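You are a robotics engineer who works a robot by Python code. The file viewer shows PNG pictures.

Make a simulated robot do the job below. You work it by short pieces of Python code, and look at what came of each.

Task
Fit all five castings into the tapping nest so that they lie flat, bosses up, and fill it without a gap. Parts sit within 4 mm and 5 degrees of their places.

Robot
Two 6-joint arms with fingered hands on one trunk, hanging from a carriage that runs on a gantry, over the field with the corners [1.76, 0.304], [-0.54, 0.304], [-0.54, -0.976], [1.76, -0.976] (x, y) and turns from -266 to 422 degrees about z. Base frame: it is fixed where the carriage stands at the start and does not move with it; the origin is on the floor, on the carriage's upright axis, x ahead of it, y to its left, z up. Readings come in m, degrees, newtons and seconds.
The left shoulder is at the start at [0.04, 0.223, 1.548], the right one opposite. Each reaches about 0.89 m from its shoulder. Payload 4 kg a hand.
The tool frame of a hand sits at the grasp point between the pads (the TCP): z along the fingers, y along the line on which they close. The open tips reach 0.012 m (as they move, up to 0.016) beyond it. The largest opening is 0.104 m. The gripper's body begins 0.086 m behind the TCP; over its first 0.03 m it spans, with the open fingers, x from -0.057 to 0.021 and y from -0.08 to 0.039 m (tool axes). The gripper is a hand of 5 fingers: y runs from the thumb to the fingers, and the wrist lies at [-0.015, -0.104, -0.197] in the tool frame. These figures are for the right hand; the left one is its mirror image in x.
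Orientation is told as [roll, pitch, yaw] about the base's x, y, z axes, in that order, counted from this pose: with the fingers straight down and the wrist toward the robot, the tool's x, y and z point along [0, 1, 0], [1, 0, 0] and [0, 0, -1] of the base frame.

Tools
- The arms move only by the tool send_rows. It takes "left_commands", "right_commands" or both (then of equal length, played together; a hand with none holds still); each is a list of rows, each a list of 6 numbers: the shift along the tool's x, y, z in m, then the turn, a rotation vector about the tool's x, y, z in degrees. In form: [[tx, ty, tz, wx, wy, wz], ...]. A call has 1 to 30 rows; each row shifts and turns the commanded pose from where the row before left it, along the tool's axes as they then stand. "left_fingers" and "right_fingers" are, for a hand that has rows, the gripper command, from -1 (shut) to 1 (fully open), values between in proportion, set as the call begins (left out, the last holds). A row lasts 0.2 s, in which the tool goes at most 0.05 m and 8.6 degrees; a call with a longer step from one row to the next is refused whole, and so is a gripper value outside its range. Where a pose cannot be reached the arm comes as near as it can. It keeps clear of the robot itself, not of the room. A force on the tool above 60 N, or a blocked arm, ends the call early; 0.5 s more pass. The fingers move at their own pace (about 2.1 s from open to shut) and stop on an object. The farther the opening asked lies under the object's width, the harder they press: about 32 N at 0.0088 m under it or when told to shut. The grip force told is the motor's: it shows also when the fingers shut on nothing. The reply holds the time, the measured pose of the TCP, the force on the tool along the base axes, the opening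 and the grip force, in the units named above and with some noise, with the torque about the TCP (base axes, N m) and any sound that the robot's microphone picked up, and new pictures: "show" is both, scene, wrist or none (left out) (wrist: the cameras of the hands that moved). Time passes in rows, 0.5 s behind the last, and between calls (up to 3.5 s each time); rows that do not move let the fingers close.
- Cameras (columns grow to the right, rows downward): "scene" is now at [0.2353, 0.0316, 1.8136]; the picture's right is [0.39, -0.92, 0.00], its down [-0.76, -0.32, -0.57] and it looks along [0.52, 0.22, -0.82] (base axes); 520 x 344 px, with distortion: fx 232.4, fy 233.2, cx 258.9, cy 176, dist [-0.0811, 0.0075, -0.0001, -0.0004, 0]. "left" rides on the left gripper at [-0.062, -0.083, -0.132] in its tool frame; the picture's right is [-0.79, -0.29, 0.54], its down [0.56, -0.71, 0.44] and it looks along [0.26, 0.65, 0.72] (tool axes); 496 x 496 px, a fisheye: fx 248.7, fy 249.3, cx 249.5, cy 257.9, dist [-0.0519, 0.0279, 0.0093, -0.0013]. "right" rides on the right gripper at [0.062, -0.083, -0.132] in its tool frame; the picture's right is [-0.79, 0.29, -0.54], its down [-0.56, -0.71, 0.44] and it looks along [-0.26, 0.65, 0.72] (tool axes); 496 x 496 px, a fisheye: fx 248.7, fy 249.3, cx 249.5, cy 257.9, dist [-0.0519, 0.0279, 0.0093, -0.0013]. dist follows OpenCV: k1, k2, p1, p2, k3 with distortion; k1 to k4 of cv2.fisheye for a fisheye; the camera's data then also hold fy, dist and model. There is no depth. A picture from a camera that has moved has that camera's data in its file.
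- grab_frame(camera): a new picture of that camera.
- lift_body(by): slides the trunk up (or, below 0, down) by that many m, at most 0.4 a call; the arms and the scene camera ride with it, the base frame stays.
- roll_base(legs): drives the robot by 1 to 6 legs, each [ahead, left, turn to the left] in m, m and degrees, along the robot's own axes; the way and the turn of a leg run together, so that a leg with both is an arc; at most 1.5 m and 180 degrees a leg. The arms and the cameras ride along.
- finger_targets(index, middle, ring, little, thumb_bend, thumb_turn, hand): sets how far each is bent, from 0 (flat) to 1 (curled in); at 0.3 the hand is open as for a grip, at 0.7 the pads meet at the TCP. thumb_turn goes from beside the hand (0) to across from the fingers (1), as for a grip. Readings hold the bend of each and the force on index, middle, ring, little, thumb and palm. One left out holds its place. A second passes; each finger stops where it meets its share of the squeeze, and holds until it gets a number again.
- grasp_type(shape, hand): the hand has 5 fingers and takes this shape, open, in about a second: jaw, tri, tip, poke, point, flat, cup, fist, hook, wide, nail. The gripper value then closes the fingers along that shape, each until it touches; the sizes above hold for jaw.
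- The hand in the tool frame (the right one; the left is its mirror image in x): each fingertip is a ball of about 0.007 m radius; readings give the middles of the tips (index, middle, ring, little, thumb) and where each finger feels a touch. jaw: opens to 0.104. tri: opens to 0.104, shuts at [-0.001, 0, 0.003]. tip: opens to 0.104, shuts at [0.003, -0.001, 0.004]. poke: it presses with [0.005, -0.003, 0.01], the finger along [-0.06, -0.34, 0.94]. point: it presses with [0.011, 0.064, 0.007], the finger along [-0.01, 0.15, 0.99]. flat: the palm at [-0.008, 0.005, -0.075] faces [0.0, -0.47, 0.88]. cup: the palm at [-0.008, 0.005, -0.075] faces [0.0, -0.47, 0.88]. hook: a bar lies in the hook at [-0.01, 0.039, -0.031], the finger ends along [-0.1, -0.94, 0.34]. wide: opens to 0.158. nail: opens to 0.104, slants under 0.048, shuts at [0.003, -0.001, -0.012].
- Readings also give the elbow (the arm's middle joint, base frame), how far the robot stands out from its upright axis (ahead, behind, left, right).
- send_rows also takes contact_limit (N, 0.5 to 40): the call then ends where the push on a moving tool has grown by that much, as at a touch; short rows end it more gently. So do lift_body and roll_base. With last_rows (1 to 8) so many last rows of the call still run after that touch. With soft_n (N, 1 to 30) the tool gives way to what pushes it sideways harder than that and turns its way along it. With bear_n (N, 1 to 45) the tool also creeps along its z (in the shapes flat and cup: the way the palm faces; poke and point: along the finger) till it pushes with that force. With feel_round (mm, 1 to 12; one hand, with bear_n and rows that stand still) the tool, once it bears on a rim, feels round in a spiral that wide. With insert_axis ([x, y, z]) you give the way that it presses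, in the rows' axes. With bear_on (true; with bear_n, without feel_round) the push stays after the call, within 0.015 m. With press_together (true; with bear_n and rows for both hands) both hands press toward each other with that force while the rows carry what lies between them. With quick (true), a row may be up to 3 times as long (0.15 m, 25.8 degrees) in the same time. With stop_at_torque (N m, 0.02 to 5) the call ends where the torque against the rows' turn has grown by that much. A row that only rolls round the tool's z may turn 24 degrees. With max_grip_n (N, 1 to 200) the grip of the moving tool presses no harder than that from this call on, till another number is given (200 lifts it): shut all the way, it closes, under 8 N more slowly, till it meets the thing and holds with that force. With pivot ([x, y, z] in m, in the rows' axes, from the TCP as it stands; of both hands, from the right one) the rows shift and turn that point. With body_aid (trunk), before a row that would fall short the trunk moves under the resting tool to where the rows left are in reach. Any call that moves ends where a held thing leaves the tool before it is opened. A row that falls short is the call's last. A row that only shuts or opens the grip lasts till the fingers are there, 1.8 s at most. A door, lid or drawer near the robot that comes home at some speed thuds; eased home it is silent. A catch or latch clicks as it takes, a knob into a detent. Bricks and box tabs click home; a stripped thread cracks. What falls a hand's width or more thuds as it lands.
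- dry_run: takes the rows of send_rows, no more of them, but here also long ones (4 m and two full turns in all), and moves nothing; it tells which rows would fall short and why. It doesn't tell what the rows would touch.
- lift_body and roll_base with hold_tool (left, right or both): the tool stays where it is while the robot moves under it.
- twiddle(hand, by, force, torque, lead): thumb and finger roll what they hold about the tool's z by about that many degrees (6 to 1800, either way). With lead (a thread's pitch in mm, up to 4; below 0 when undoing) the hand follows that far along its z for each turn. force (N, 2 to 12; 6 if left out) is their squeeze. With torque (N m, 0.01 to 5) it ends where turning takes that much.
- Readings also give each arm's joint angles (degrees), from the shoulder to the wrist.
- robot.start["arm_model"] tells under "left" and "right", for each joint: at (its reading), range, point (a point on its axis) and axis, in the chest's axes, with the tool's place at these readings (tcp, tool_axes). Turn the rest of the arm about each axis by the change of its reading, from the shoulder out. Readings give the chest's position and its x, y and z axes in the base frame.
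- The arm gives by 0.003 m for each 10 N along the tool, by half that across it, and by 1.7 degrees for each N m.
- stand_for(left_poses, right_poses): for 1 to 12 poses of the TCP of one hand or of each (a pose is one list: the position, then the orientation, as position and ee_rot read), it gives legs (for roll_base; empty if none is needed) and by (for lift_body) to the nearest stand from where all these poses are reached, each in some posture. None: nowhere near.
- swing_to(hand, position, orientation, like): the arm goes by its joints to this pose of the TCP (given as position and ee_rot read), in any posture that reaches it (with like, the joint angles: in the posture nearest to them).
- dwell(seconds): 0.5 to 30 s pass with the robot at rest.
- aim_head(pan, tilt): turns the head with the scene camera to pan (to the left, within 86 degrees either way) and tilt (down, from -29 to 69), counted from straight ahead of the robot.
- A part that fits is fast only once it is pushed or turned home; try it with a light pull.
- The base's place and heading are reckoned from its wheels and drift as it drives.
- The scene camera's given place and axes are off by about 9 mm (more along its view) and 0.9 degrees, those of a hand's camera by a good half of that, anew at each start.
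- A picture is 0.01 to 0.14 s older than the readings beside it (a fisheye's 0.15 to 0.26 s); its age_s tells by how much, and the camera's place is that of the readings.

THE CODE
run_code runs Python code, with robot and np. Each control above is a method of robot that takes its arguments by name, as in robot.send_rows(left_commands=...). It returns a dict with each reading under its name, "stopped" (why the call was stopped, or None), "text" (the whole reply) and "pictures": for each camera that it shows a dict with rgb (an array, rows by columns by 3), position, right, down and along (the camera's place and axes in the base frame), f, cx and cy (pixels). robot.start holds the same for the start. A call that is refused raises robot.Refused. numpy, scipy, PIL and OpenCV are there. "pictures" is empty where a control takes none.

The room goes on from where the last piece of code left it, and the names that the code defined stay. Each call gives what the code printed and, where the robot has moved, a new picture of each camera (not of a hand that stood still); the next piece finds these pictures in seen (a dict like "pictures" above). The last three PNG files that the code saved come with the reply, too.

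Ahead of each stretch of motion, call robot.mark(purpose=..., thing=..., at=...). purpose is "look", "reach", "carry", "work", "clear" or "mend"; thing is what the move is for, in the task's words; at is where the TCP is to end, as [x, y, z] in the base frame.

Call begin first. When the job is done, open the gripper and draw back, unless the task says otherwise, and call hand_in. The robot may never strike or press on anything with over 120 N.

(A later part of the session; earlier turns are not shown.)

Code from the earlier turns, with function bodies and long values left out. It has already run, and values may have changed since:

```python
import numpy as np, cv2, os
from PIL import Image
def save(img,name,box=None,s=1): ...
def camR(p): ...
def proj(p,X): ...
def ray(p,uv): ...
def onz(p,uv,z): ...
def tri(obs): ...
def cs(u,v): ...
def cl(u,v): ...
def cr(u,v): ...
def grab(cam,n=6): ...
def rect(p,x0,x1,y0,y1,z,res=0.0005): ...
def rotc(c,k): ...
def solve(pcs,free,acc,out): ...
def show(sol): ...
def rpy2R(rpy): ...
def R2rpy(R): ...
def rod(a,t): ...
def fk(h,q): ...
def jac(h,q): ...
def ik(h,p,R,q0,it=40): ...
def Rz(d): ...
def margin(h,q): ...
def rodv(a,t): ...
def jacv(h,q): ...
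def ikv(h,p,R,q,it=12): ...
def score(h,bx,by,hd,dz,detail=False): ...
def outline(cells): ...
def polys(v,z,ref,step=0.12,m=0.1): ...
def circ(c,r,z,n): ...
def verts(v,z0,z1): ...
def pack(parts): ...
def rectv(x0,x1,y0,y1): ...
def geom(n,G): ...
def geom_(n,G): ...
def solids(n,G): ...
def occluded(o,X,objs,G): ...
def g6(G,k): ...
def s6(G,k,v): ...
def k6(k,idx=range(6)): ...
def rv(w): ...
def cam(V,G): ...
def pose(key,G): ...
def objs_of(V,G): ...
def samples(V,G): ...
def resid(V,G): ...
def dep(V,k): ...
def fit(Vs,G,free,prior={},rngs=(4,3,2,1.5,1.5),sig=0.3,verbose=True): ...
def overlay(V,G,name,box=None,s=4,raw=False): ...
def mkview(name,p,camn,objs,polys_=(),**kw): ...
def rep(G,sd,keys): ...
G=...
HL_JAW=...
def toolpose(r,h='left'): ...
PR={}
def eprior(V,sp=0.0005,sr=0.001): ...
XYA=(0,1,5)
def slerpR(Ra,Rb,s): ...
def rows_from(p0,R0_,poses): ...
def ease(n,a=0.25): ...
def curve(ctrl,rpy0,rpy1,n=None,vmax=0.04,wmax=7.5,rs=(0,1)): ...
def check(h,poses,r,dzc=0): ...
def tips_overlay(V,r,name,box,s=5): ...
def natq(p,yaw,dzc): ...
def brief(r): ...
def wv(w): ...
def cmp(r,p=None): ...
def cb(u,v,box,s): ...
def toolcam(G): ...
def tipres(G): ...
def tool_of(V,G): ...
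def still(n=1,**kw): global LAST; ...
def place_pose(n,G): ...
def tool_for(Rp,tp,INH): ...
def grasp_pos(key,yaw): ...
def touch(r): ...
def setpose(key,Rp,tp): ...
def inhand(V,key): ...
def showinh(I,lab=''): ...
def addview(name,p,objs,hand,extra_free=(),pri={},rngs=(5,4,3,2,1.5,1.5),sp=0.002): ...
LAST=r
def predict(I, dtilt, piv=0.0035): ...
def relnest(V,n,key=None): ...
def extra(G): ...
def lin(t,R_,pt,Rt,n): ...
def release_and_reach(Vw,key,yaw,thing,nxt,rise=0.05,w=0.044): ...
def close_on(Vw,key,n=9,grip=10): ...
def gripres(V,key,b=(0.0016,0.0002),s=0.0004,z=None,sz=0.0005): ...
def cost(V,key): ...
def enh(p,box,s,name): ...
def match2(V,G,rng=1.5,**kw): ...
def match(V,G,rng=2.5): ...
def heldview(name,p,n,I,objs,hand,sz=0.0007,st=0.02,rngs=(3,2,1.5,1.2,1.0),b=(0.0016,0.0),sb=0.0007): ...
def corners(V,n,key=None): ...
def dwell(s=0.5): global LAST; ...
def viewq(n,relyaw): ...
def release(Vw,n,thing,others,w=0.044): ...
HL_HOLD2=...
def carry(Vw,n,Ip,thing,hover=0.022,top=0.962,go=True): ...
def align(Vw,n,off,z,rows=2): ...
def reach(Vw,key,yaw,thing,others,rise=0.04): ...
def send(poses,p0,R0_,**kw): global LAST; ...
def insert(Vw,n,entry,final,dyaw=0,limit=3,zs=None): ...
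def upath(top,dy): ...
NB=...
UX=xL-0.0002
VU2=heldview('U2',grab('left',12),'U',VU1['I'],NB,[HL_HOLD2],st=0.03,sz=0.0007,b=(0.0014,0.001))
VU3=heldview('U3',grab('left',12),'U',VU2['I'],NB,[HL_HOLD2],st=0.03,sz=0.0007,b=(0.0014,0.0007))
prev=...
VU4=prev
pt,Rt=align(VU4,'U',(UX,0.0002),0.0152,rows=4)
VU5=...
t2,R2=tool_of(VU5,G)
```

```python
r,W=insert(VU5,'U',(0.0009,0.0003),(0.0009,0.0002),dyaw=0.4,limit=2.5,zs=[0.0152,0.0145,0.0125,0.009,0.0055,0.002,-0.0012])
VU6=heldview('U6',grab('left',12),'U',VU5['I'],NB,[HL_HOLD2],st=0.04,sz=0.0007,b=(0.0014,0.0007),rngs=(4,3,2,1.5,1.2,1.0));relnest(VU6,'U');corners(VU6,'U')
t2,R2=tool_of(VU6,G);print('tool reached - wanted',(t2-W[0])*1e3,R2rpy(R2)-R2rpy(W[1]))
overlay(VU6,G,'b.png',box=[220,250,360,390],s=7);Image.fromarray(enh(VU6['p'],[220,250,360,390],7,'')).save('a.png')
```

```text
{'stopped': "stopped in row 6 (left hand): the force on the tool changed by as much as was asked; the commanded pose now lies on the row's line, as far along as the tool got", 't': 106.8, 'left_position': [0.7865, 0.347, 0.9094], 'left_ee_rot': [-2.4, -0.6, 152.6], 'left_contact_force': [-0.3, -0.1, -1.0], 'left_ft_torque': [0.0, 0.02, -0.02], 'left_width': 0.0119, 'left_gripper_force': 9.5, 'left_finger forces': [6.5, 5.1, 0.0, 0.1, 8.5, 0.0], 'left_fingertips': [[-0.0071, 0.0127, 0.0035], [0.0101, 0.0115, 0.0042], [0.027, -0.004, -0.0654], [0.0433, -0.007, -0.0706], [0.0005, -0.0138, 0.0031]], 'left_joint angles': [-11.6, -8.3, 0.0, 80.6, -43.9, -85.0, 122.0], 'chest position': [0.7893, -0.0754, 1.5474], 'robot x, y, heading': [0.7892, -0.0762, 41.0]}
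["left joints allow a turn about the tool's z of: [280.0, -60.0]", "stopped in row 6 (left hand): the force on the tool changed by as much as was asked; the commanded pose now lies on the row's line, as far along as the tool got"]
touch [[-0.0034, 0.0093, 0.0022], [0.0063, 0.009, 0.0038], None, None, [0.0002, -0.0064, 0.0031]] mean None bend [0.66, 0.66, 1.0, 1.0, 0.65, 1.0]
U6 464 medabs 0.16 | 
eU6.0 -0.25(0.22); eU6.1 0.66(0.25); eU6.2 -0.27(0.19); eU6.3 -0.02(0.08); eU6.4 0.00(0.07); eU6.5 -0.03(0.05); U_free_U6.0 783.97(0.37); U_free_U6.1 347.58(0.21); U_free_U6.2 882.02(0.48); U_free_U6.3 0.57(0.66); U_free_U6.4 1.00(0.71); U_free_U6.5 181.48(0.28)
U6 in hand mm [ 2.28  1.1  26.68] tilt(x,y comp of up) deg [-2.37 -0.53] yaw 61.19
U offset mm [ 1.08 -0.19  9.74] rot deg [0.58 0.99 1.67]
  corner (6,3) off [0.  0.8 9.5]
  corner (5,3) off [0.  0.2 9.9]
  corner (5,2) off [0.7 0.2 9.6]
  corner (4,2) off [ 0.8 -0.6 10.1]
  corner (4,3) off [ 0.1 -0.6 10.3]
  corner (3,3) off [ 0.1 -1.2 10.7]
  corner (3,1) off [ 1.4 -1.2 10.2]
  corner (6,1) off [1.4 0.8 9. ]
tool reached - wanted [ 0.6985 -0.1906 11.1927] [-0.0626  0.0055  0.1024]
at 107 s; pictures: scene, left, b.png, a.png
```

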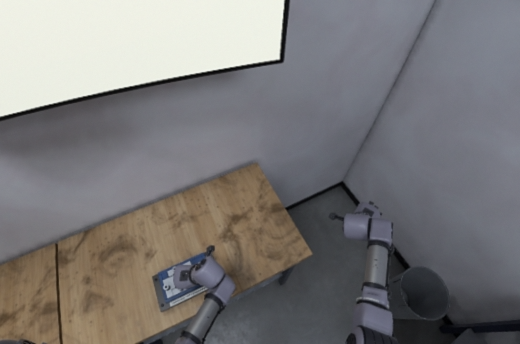

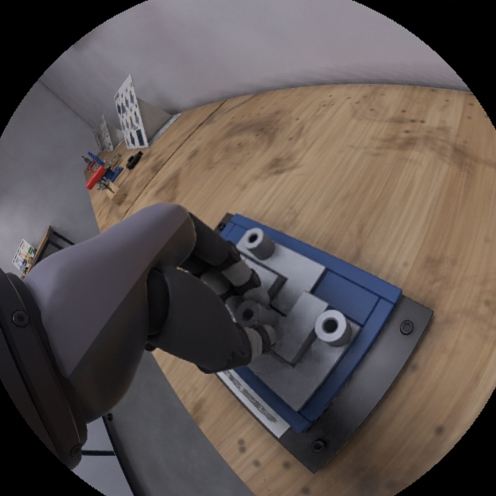

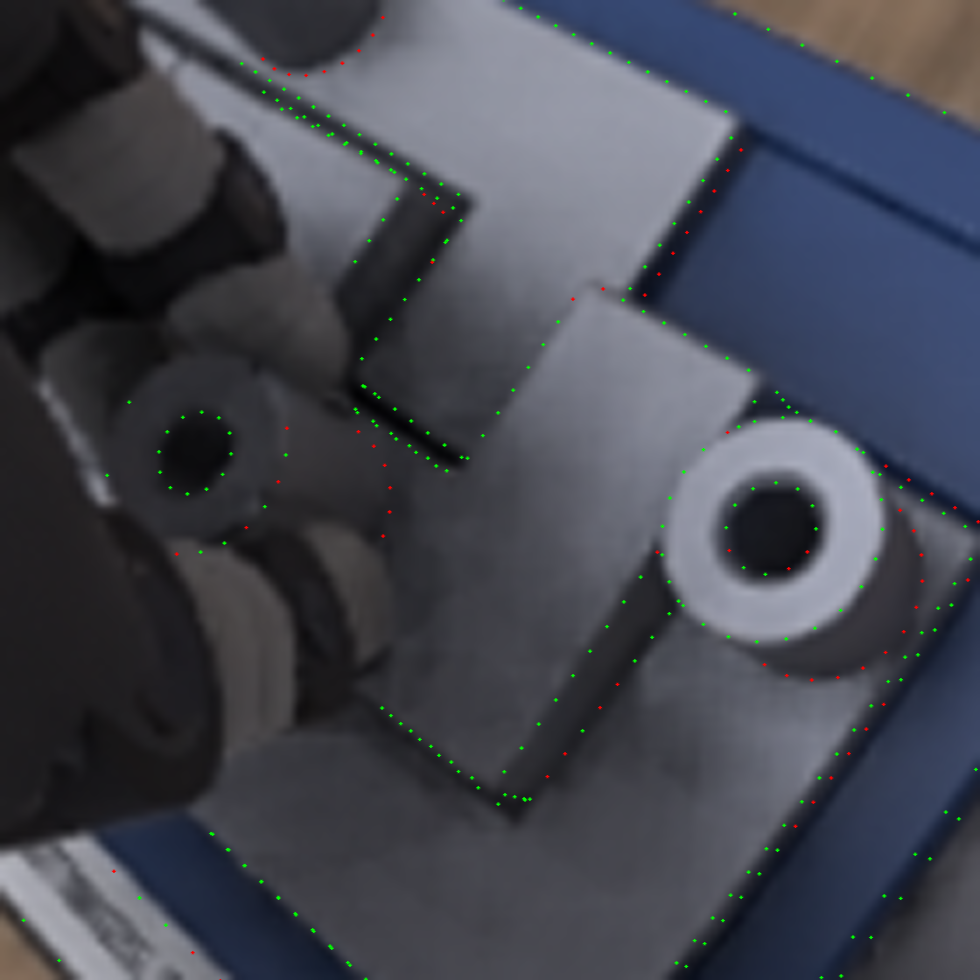

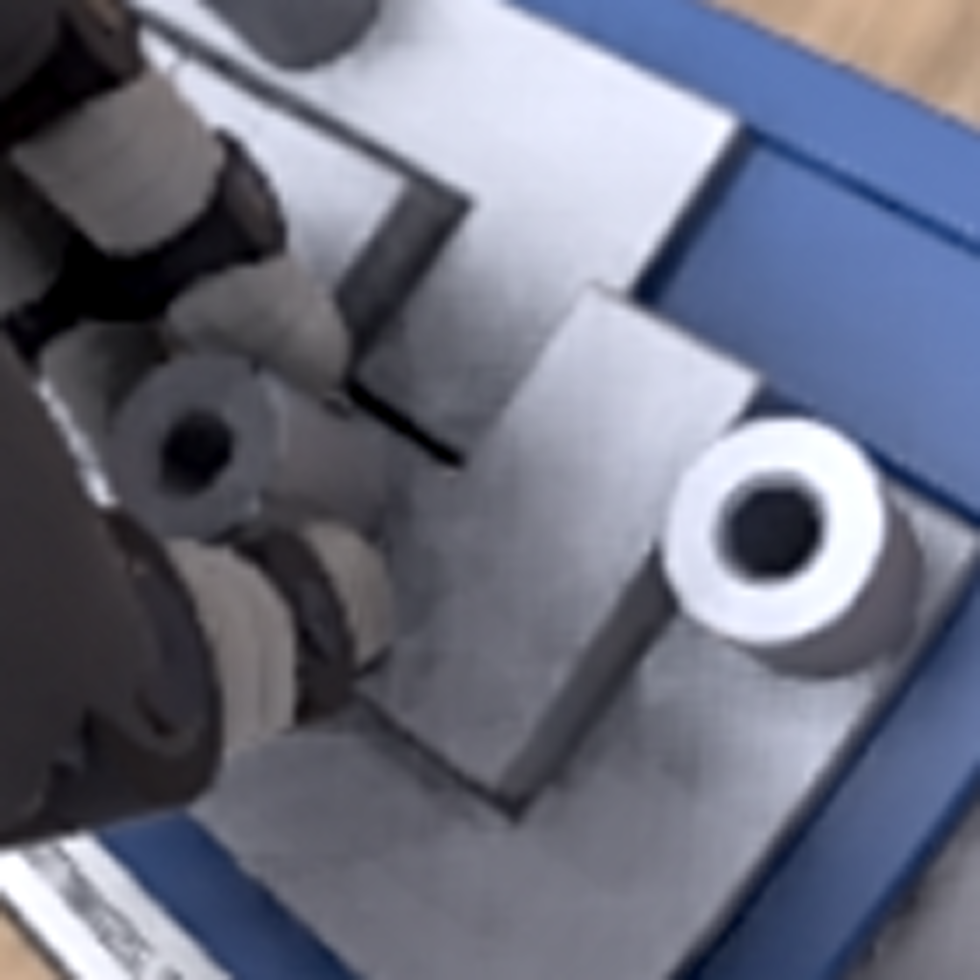

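```python
r,W=insert(VU6,'U',(0.0009,-0.0005),(0.0009,-0.0003),dyaw=-1.6,limit=2.5,zs=[0.0101,0.0099,0.008,0.0055,0.002,-0.0012])
VU7=heldview('U7',grab('left',12),'U',VU6['I'],NB,[HL_HOLD2],st=0.04,sz=0.0007,b=(0.0014,0.0007),rngs=(3,2,1.5,1.2,1.0));relnest(VU7,'U');corners(VU7,'U')
t2,R2=tool_of(VU7,G);print('tool reached - wanted',(t2-W[0])*1e3,R2rpy(R2)-R2rpy(W[1]))
overlay(VU7,G,'b.png',box=[220,250,360,390],s=7);Image.fromarray(enh(VU7['p'],[220,250,360,390],7,'')).save('a.png')
```

```text
{'stopped': "stopped in row 7 (left hand): the force on the tool changed by as much as was asked; the commanded pose now lies on the row's line, as far along as the tool got", 't': 108.8, 'left_position': [0.7863, 0.3483, 0.8996], 'left_ee_rot': [-2.4, -0.6, 151.1], 'left_contact_force': [-0.8, -0.7, 1.1], 'left_ft_torque': [0.01, 0.04, 0.01], 'left_width': 0.0118, 'left_gripper_force': 9.9, 'left_finger forces': [6.2, 6.2, 0.1, 0.1, 9.4, 0.0], 'left_fingertips': [[-0.0069, 0.0125, 0.0032], [0.0101, 0.0115, 0.0042], [0.027, -0.004, -0.0654], [0.0433, -0.007, -0.0706], [0.0005, -0.0138, 0.0031]], 'left_joint angles': [-11.4, -8.1, 0.0, 78.4, -44.3, -82.8, 122.2], 'chest position': [0.7893, -0.0754, 1.5474], 'robot x, y, heading': [0.7892, -0.0762, 41.0]}
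["left joints allow a turn about the tool's z of: [280.0, -60.0]", "stopped in row 7 (left hand): the force on the tool changed by as much as was asked; the commanded pose now lies on the row's line, as far along as the tool got"]
touch [[-0.0046, 0.008, 0.0034], [0.0057, 0.0085, 0.0037], None, None, [0.0013, -0.0081, 0.0032]] mean None bend [0.67, 0.66, 1.0, 1.0, 0.65, 1.0]
U7 441 medabs 0.15 | 
eU7.0 -1.27(0.20); eU7.1 0.89(0.24); eU7.2 -1.69(0.18); eU7.3 -0.00(0.08); eU7.4 0.03(0.07); eU7.5 -0.07(0.05); U_free_U7.0 784.66(0.47); U_free_U7.1 347.44(0.20); U_free_U7.2 872.02(0.55); U_free_U7.3 -0.32(0.60); U_free_U7.4 0.50(1.02); U_free_U7.5 -179.75(0.27)
U7 in hand mm [ 2.56  0.56 26.7 ] tilt(x,y comp of up) deg [-2.83  0.31] yaw 60.94
U offset mm [ 1.77 -0.32 -0.26] rot deg [-0.32  0.5   0.43]
  corner (6,3) off [ 1.5 -0.1 -0.8]
  corner (5,3) off [ 1.5 -0.2 -0.6]
  corner (5,2) off [ 1.7 -0.2 -0.4]
  corner (4,2) off [ 1.7 -0.4 -0.2]
  corner (4,3) off [ 1.5 -0.4 -0.3]
  corner (3,3) off [ 1.5 -0.6 -0.1]
  corner (3,1) off [ 1.9 -0.6  0.1]
  corner (6,1) off [ 1.9 -0.1 -0.5]
tool reached - wanted [0.5442 0.5291 0.9712] [0.0983 0.0271 0.1334]
at 109 s; pictures: scene, left, b.png, a.png
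```

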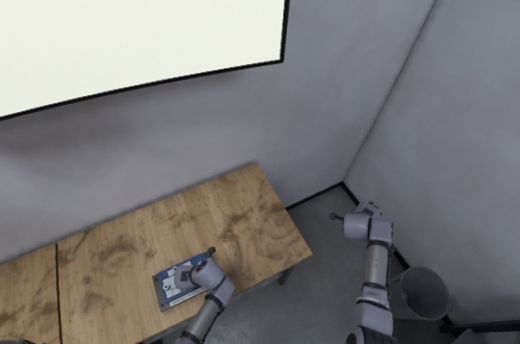

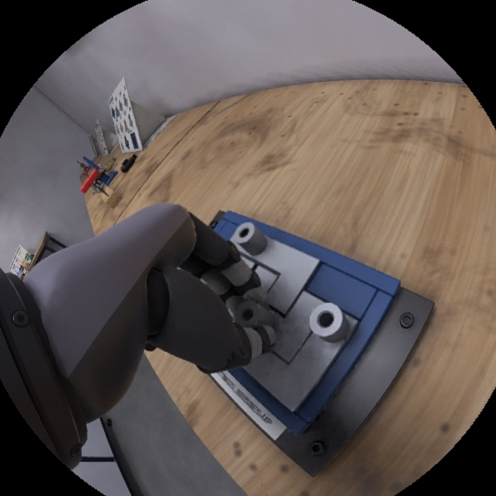

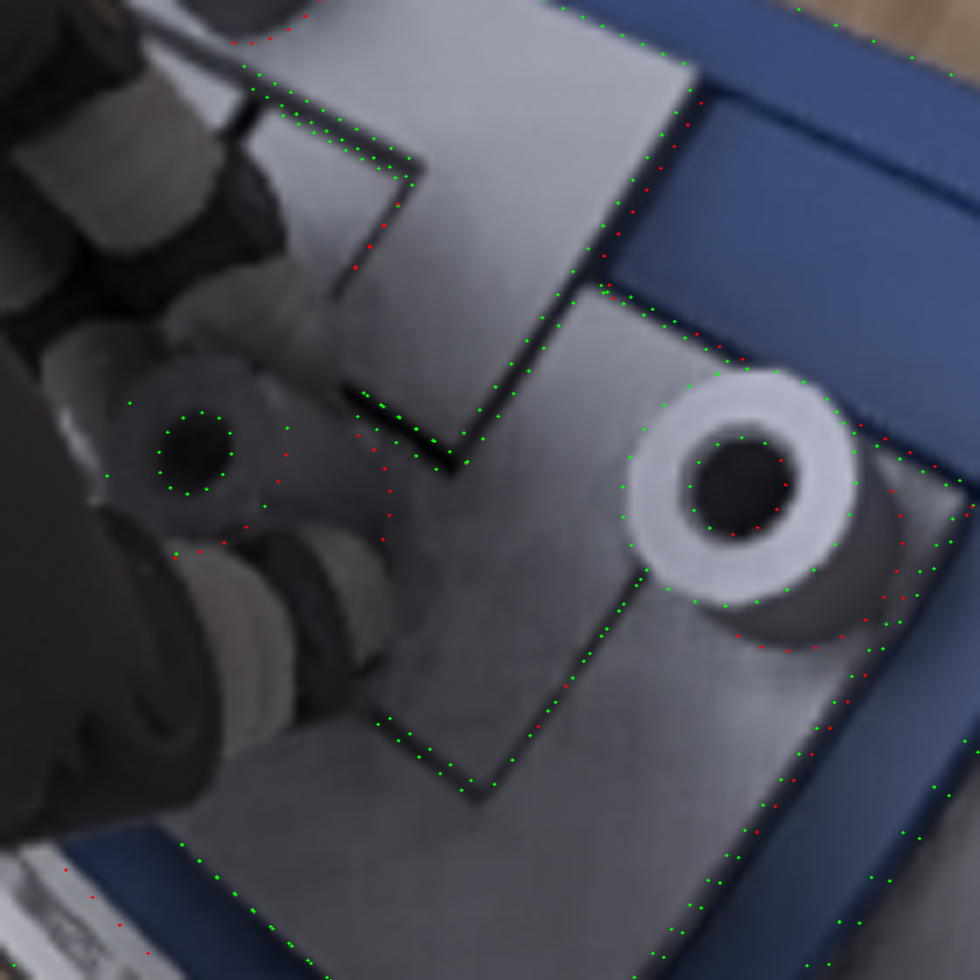

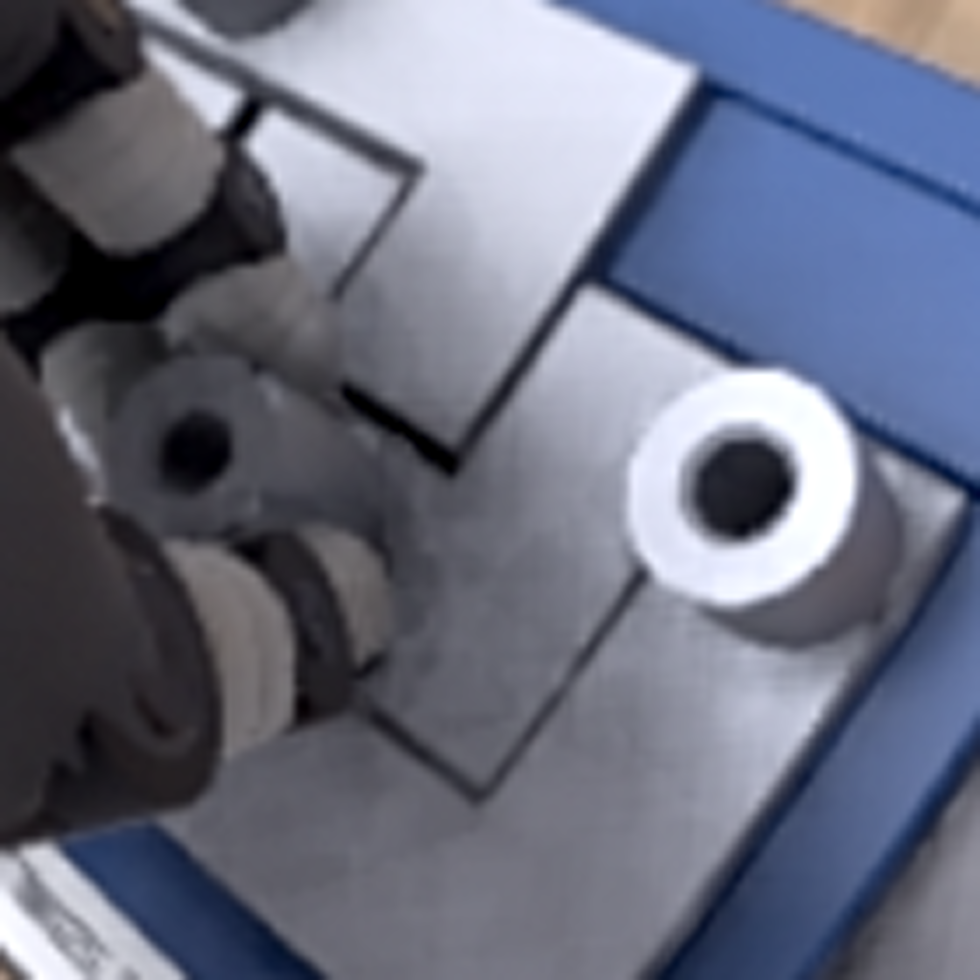

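```python
Rp,tp=pose(VU7['key'],G);s6(G,'U_nest',[tp[0],tp[1],0,0,0,G[VU7['key']+'.5']])
t,R_=tool_of(VU7,G);up=t+[0,0,0.03];end=np.array([0.65,0.39,1.04])
p1=[(t,R_),(t,R_),(t+[0,0,0.004],R_),(t+[0,0,0.016],R_),(up,R_)]
p2=curve([up,up+[0,0,0.06],end],R2rpy(R_),[0,0,100],vmax=0.03)
check('left',p1+p2,LAST);d=robot.dry_run(left_commands=rows_from(t,R_,p1+p2));print(d['text'])
if 'every row is in reach' in d['text']:
    robot.mark(purpose='clear',thing='U-shaped casting and the filled nest',at=end.tolist())
    r=send(p1,t,R_,left_fingers=wv(0.032));touch(r)
    if r['stopped'] is None and max(r['left_finger forces'])<0.6:
        r=send(p2+[p2[-1]]*3,up,R_,left_fingers=1)
        p=grab('left',16);ALL=[n+'_nest' for n in 'PVTLU']
        VF=addview('F',p,['N_nest']+ALL,[HL_JAW],[a for k in ALL for a in k6(k,XYA)],rngs=(3,2,1.5,1.2,1.0),sp=.003,pri={a:(G[a],0.001 if a[-1]!='5' else 0.02) for k in ALL for a in k6(k,XYA)})
        for n in 'PVTLU':relnest(VF,n,n+'_nest')
        overlay(VF,G,'b.png',s=5)
        Image.fromarray(rect(cam(VF,G),0.62,0.90,0.27,0.44,G['zt']+G['hp']+G['h'],0.00027)).save('a.png')
```

```text
left n 15 ok True min margin 14.1 sv 0.076 maxstep 8.1 end q [-48.  28. 123. -20. -66.  89.]
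every row is in reach
left fingertips at the last pose, as now bent (base frame): [[0.656, 0.403, 1.038], [0.64, 0.4, 1.037], [0.626, 0.381, 1.106], [0.61, 0.376, 1.112], [0.654, 0.376, 1.038]]
{'stopped': None, 't': 111.3, 'left_position': [0.7874, 0.3491, 0.9289], 'left_ee_rot': [-2.4, -0.5, 151.1], 'left_contact_force': [0.4, -0.2, -0.4], 'left_ft_torque': [0.04, -0.03, -0.02], 'left_width': 0.0311, 'left_gripper_force': 0.0, 'left_finger forces': [0.1, 0.0, 0.0, 0.1, 0.0, 0.0], 'left_fingertips': [[-0.0087, 0.0223, 0.0041], [0.0104, 0.0225, 0.0039], [0.0256, -0.0077, -0.0556], [0.0415, -0.0101, -0.0626], [0.0, -0.0244, 0.003]], 'left_joint angles': [-12.8, -8.8, 0.0, 85.2, -44.7, -86.5, 118.3], 'chest position': [0.7893, -0.0753, 1.5474], 'robot x, y, heading': [0.7892, -0.0762, 41.0]}
["left joints allow a turn about the tool's z of: [260.0, -60.0]"]
touch None mean None bend [0.58, 0.57, 0.95, 0.96, 0.58, 1.0]
{'stopped': None, 't': 113.9, 'left_position': [0.6515, 0.3897, 1.0423], 'left_ee_rot': [0.1, -0.2, 99.9], 'left_contact_force': [-0.2, 0.4, -0.1], 'left_ft_torque': [-0.03, 0.0, -0.02], 'left_width': 0.0988, 'left_gripper_force': 0.0, 'left_finger forces': [0.0, 0.1, 0.0, 0.0, 0.1, 0.0], 'left_fingertips': [[-0.012, 0.0581, 0.0032], [0.01, 0.0587, 0.0028], [0.0256, -0.0077, -0.0556], [0.0415, -0.0101, -0.0626], [0.0, -0.0594, 0.0016]], 'left_joint angles': [-47.9, 26.9, 0.0, 122.7, -20.8, -66.4, 88.0], 'chest position': [0.7893, -0.0754, 1.5474], 'robot x, y, heading': [0.7892, -0.0762, 41.0]}
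["left joints allow a turn about the tool's z of: [40.0, -60.0]"]
F 999 medabs 0.14 | 
eF.0 -0.37(0.33); eF.1 0.25(0.31); eF.2 -0.63(0.28); eF.3 0.01(0.06); eF.4 0.00(0.06); eF.5 0.00(0.05); P_nest.0 686.38(0.18); P_nest.1 347.45(0.17); P_nest.5 -0.06(0.30); V_nest.0 832.22(0.21); V_nest.1 370.71(0.17); V_nest.5 89.84(0.24); T_nest.0 733.35(0.20); T_nest.1 323.03(0.15); T_nest.5 -90.08(0.25); L_nest.0 736.23(0.18); L_nest.1 396.58(0.14); L_nest.5 -180.18(0.19); U_nest.0 784.60(0.20); U_nest.1 347.13(0.13); U_nest.5 -180.07(0.25)
P offset mm [-0.64 -0.63  0.  ] rot deg [0.   0.   0.13]
V offset mm [ 1.32 -0.87  0.  ] rot deg [0.   0.   0.03]
T offset mm [-1.52 -0.94  0.  ] rot deg [0.   0.   0.11]
L offset mm [1.12 0.72 0.  ] rot deg [0.   0.   0.01]
U offset mm [ 1.71 -0.64  0.  ] rot deg [0.   0.   0.11]
at 114 s; pictures: scene, left, b.png, a.png
```

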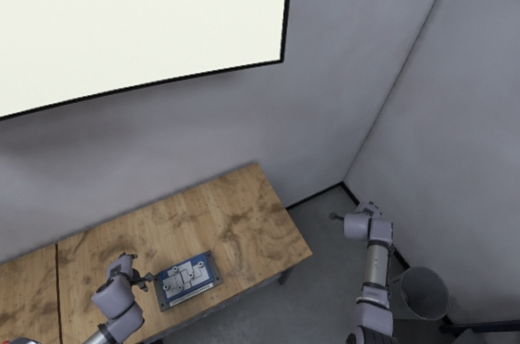

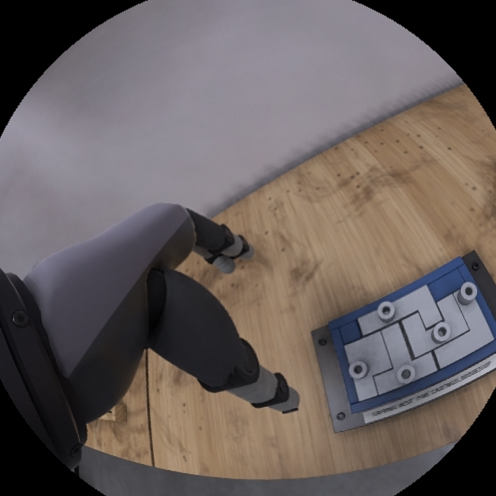

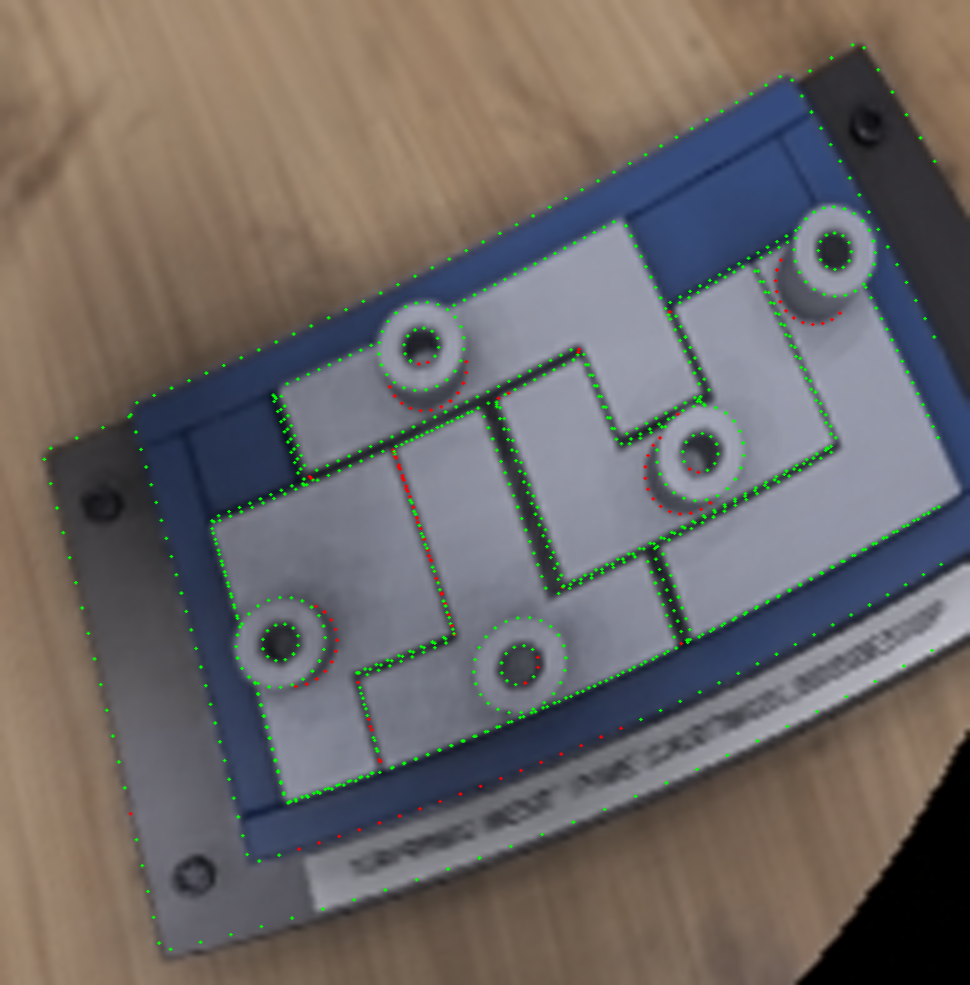

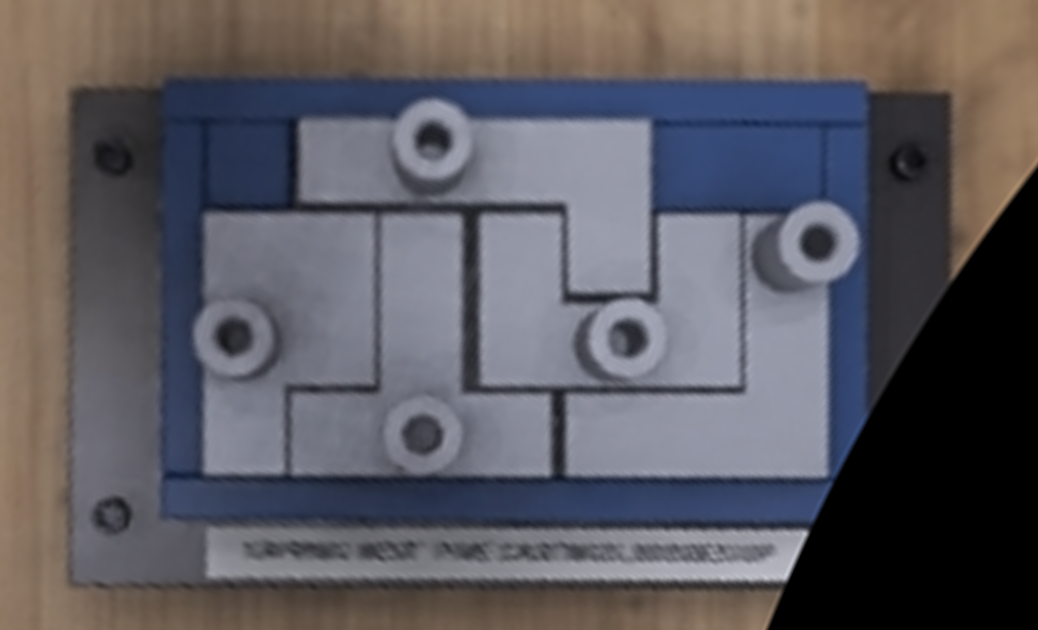

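```python
sd=fit([VF],G,VF['e']+[a for k in ALL for a in k6(k)],{**PR,**{k:(0,.003) for k in VF['e'][:3]}},rngs=(1.5,1.2,1.0))
for n in 'PVTLU':relnest(VF,n,n+'_nest')
```

```text
F 962 medabs 0.11 | 
P offset mm [-0.64 -0.64 -1.27] rot deg [ 0.47 -1.19 -0.  ]
V offset mm [ 0.94 -1.03  0.8 ] rot deg [0.11 0.32 0.03]
T offset mm [-1.13 -0.76 -2.39] rot deg [ 1.79 -0.85  0.2 ]
L offset mm [1.05 0.31 0.09] rot deg [-0.66 -0.01  0.02]
U offset mm [ 1.65 -0.86 -0.62] rot deg [-0.04  0.68  0.15]
at 114 s; pictures: none, as the robot has not moved
```

Request:
hand_in()

```text
Handed in.
```

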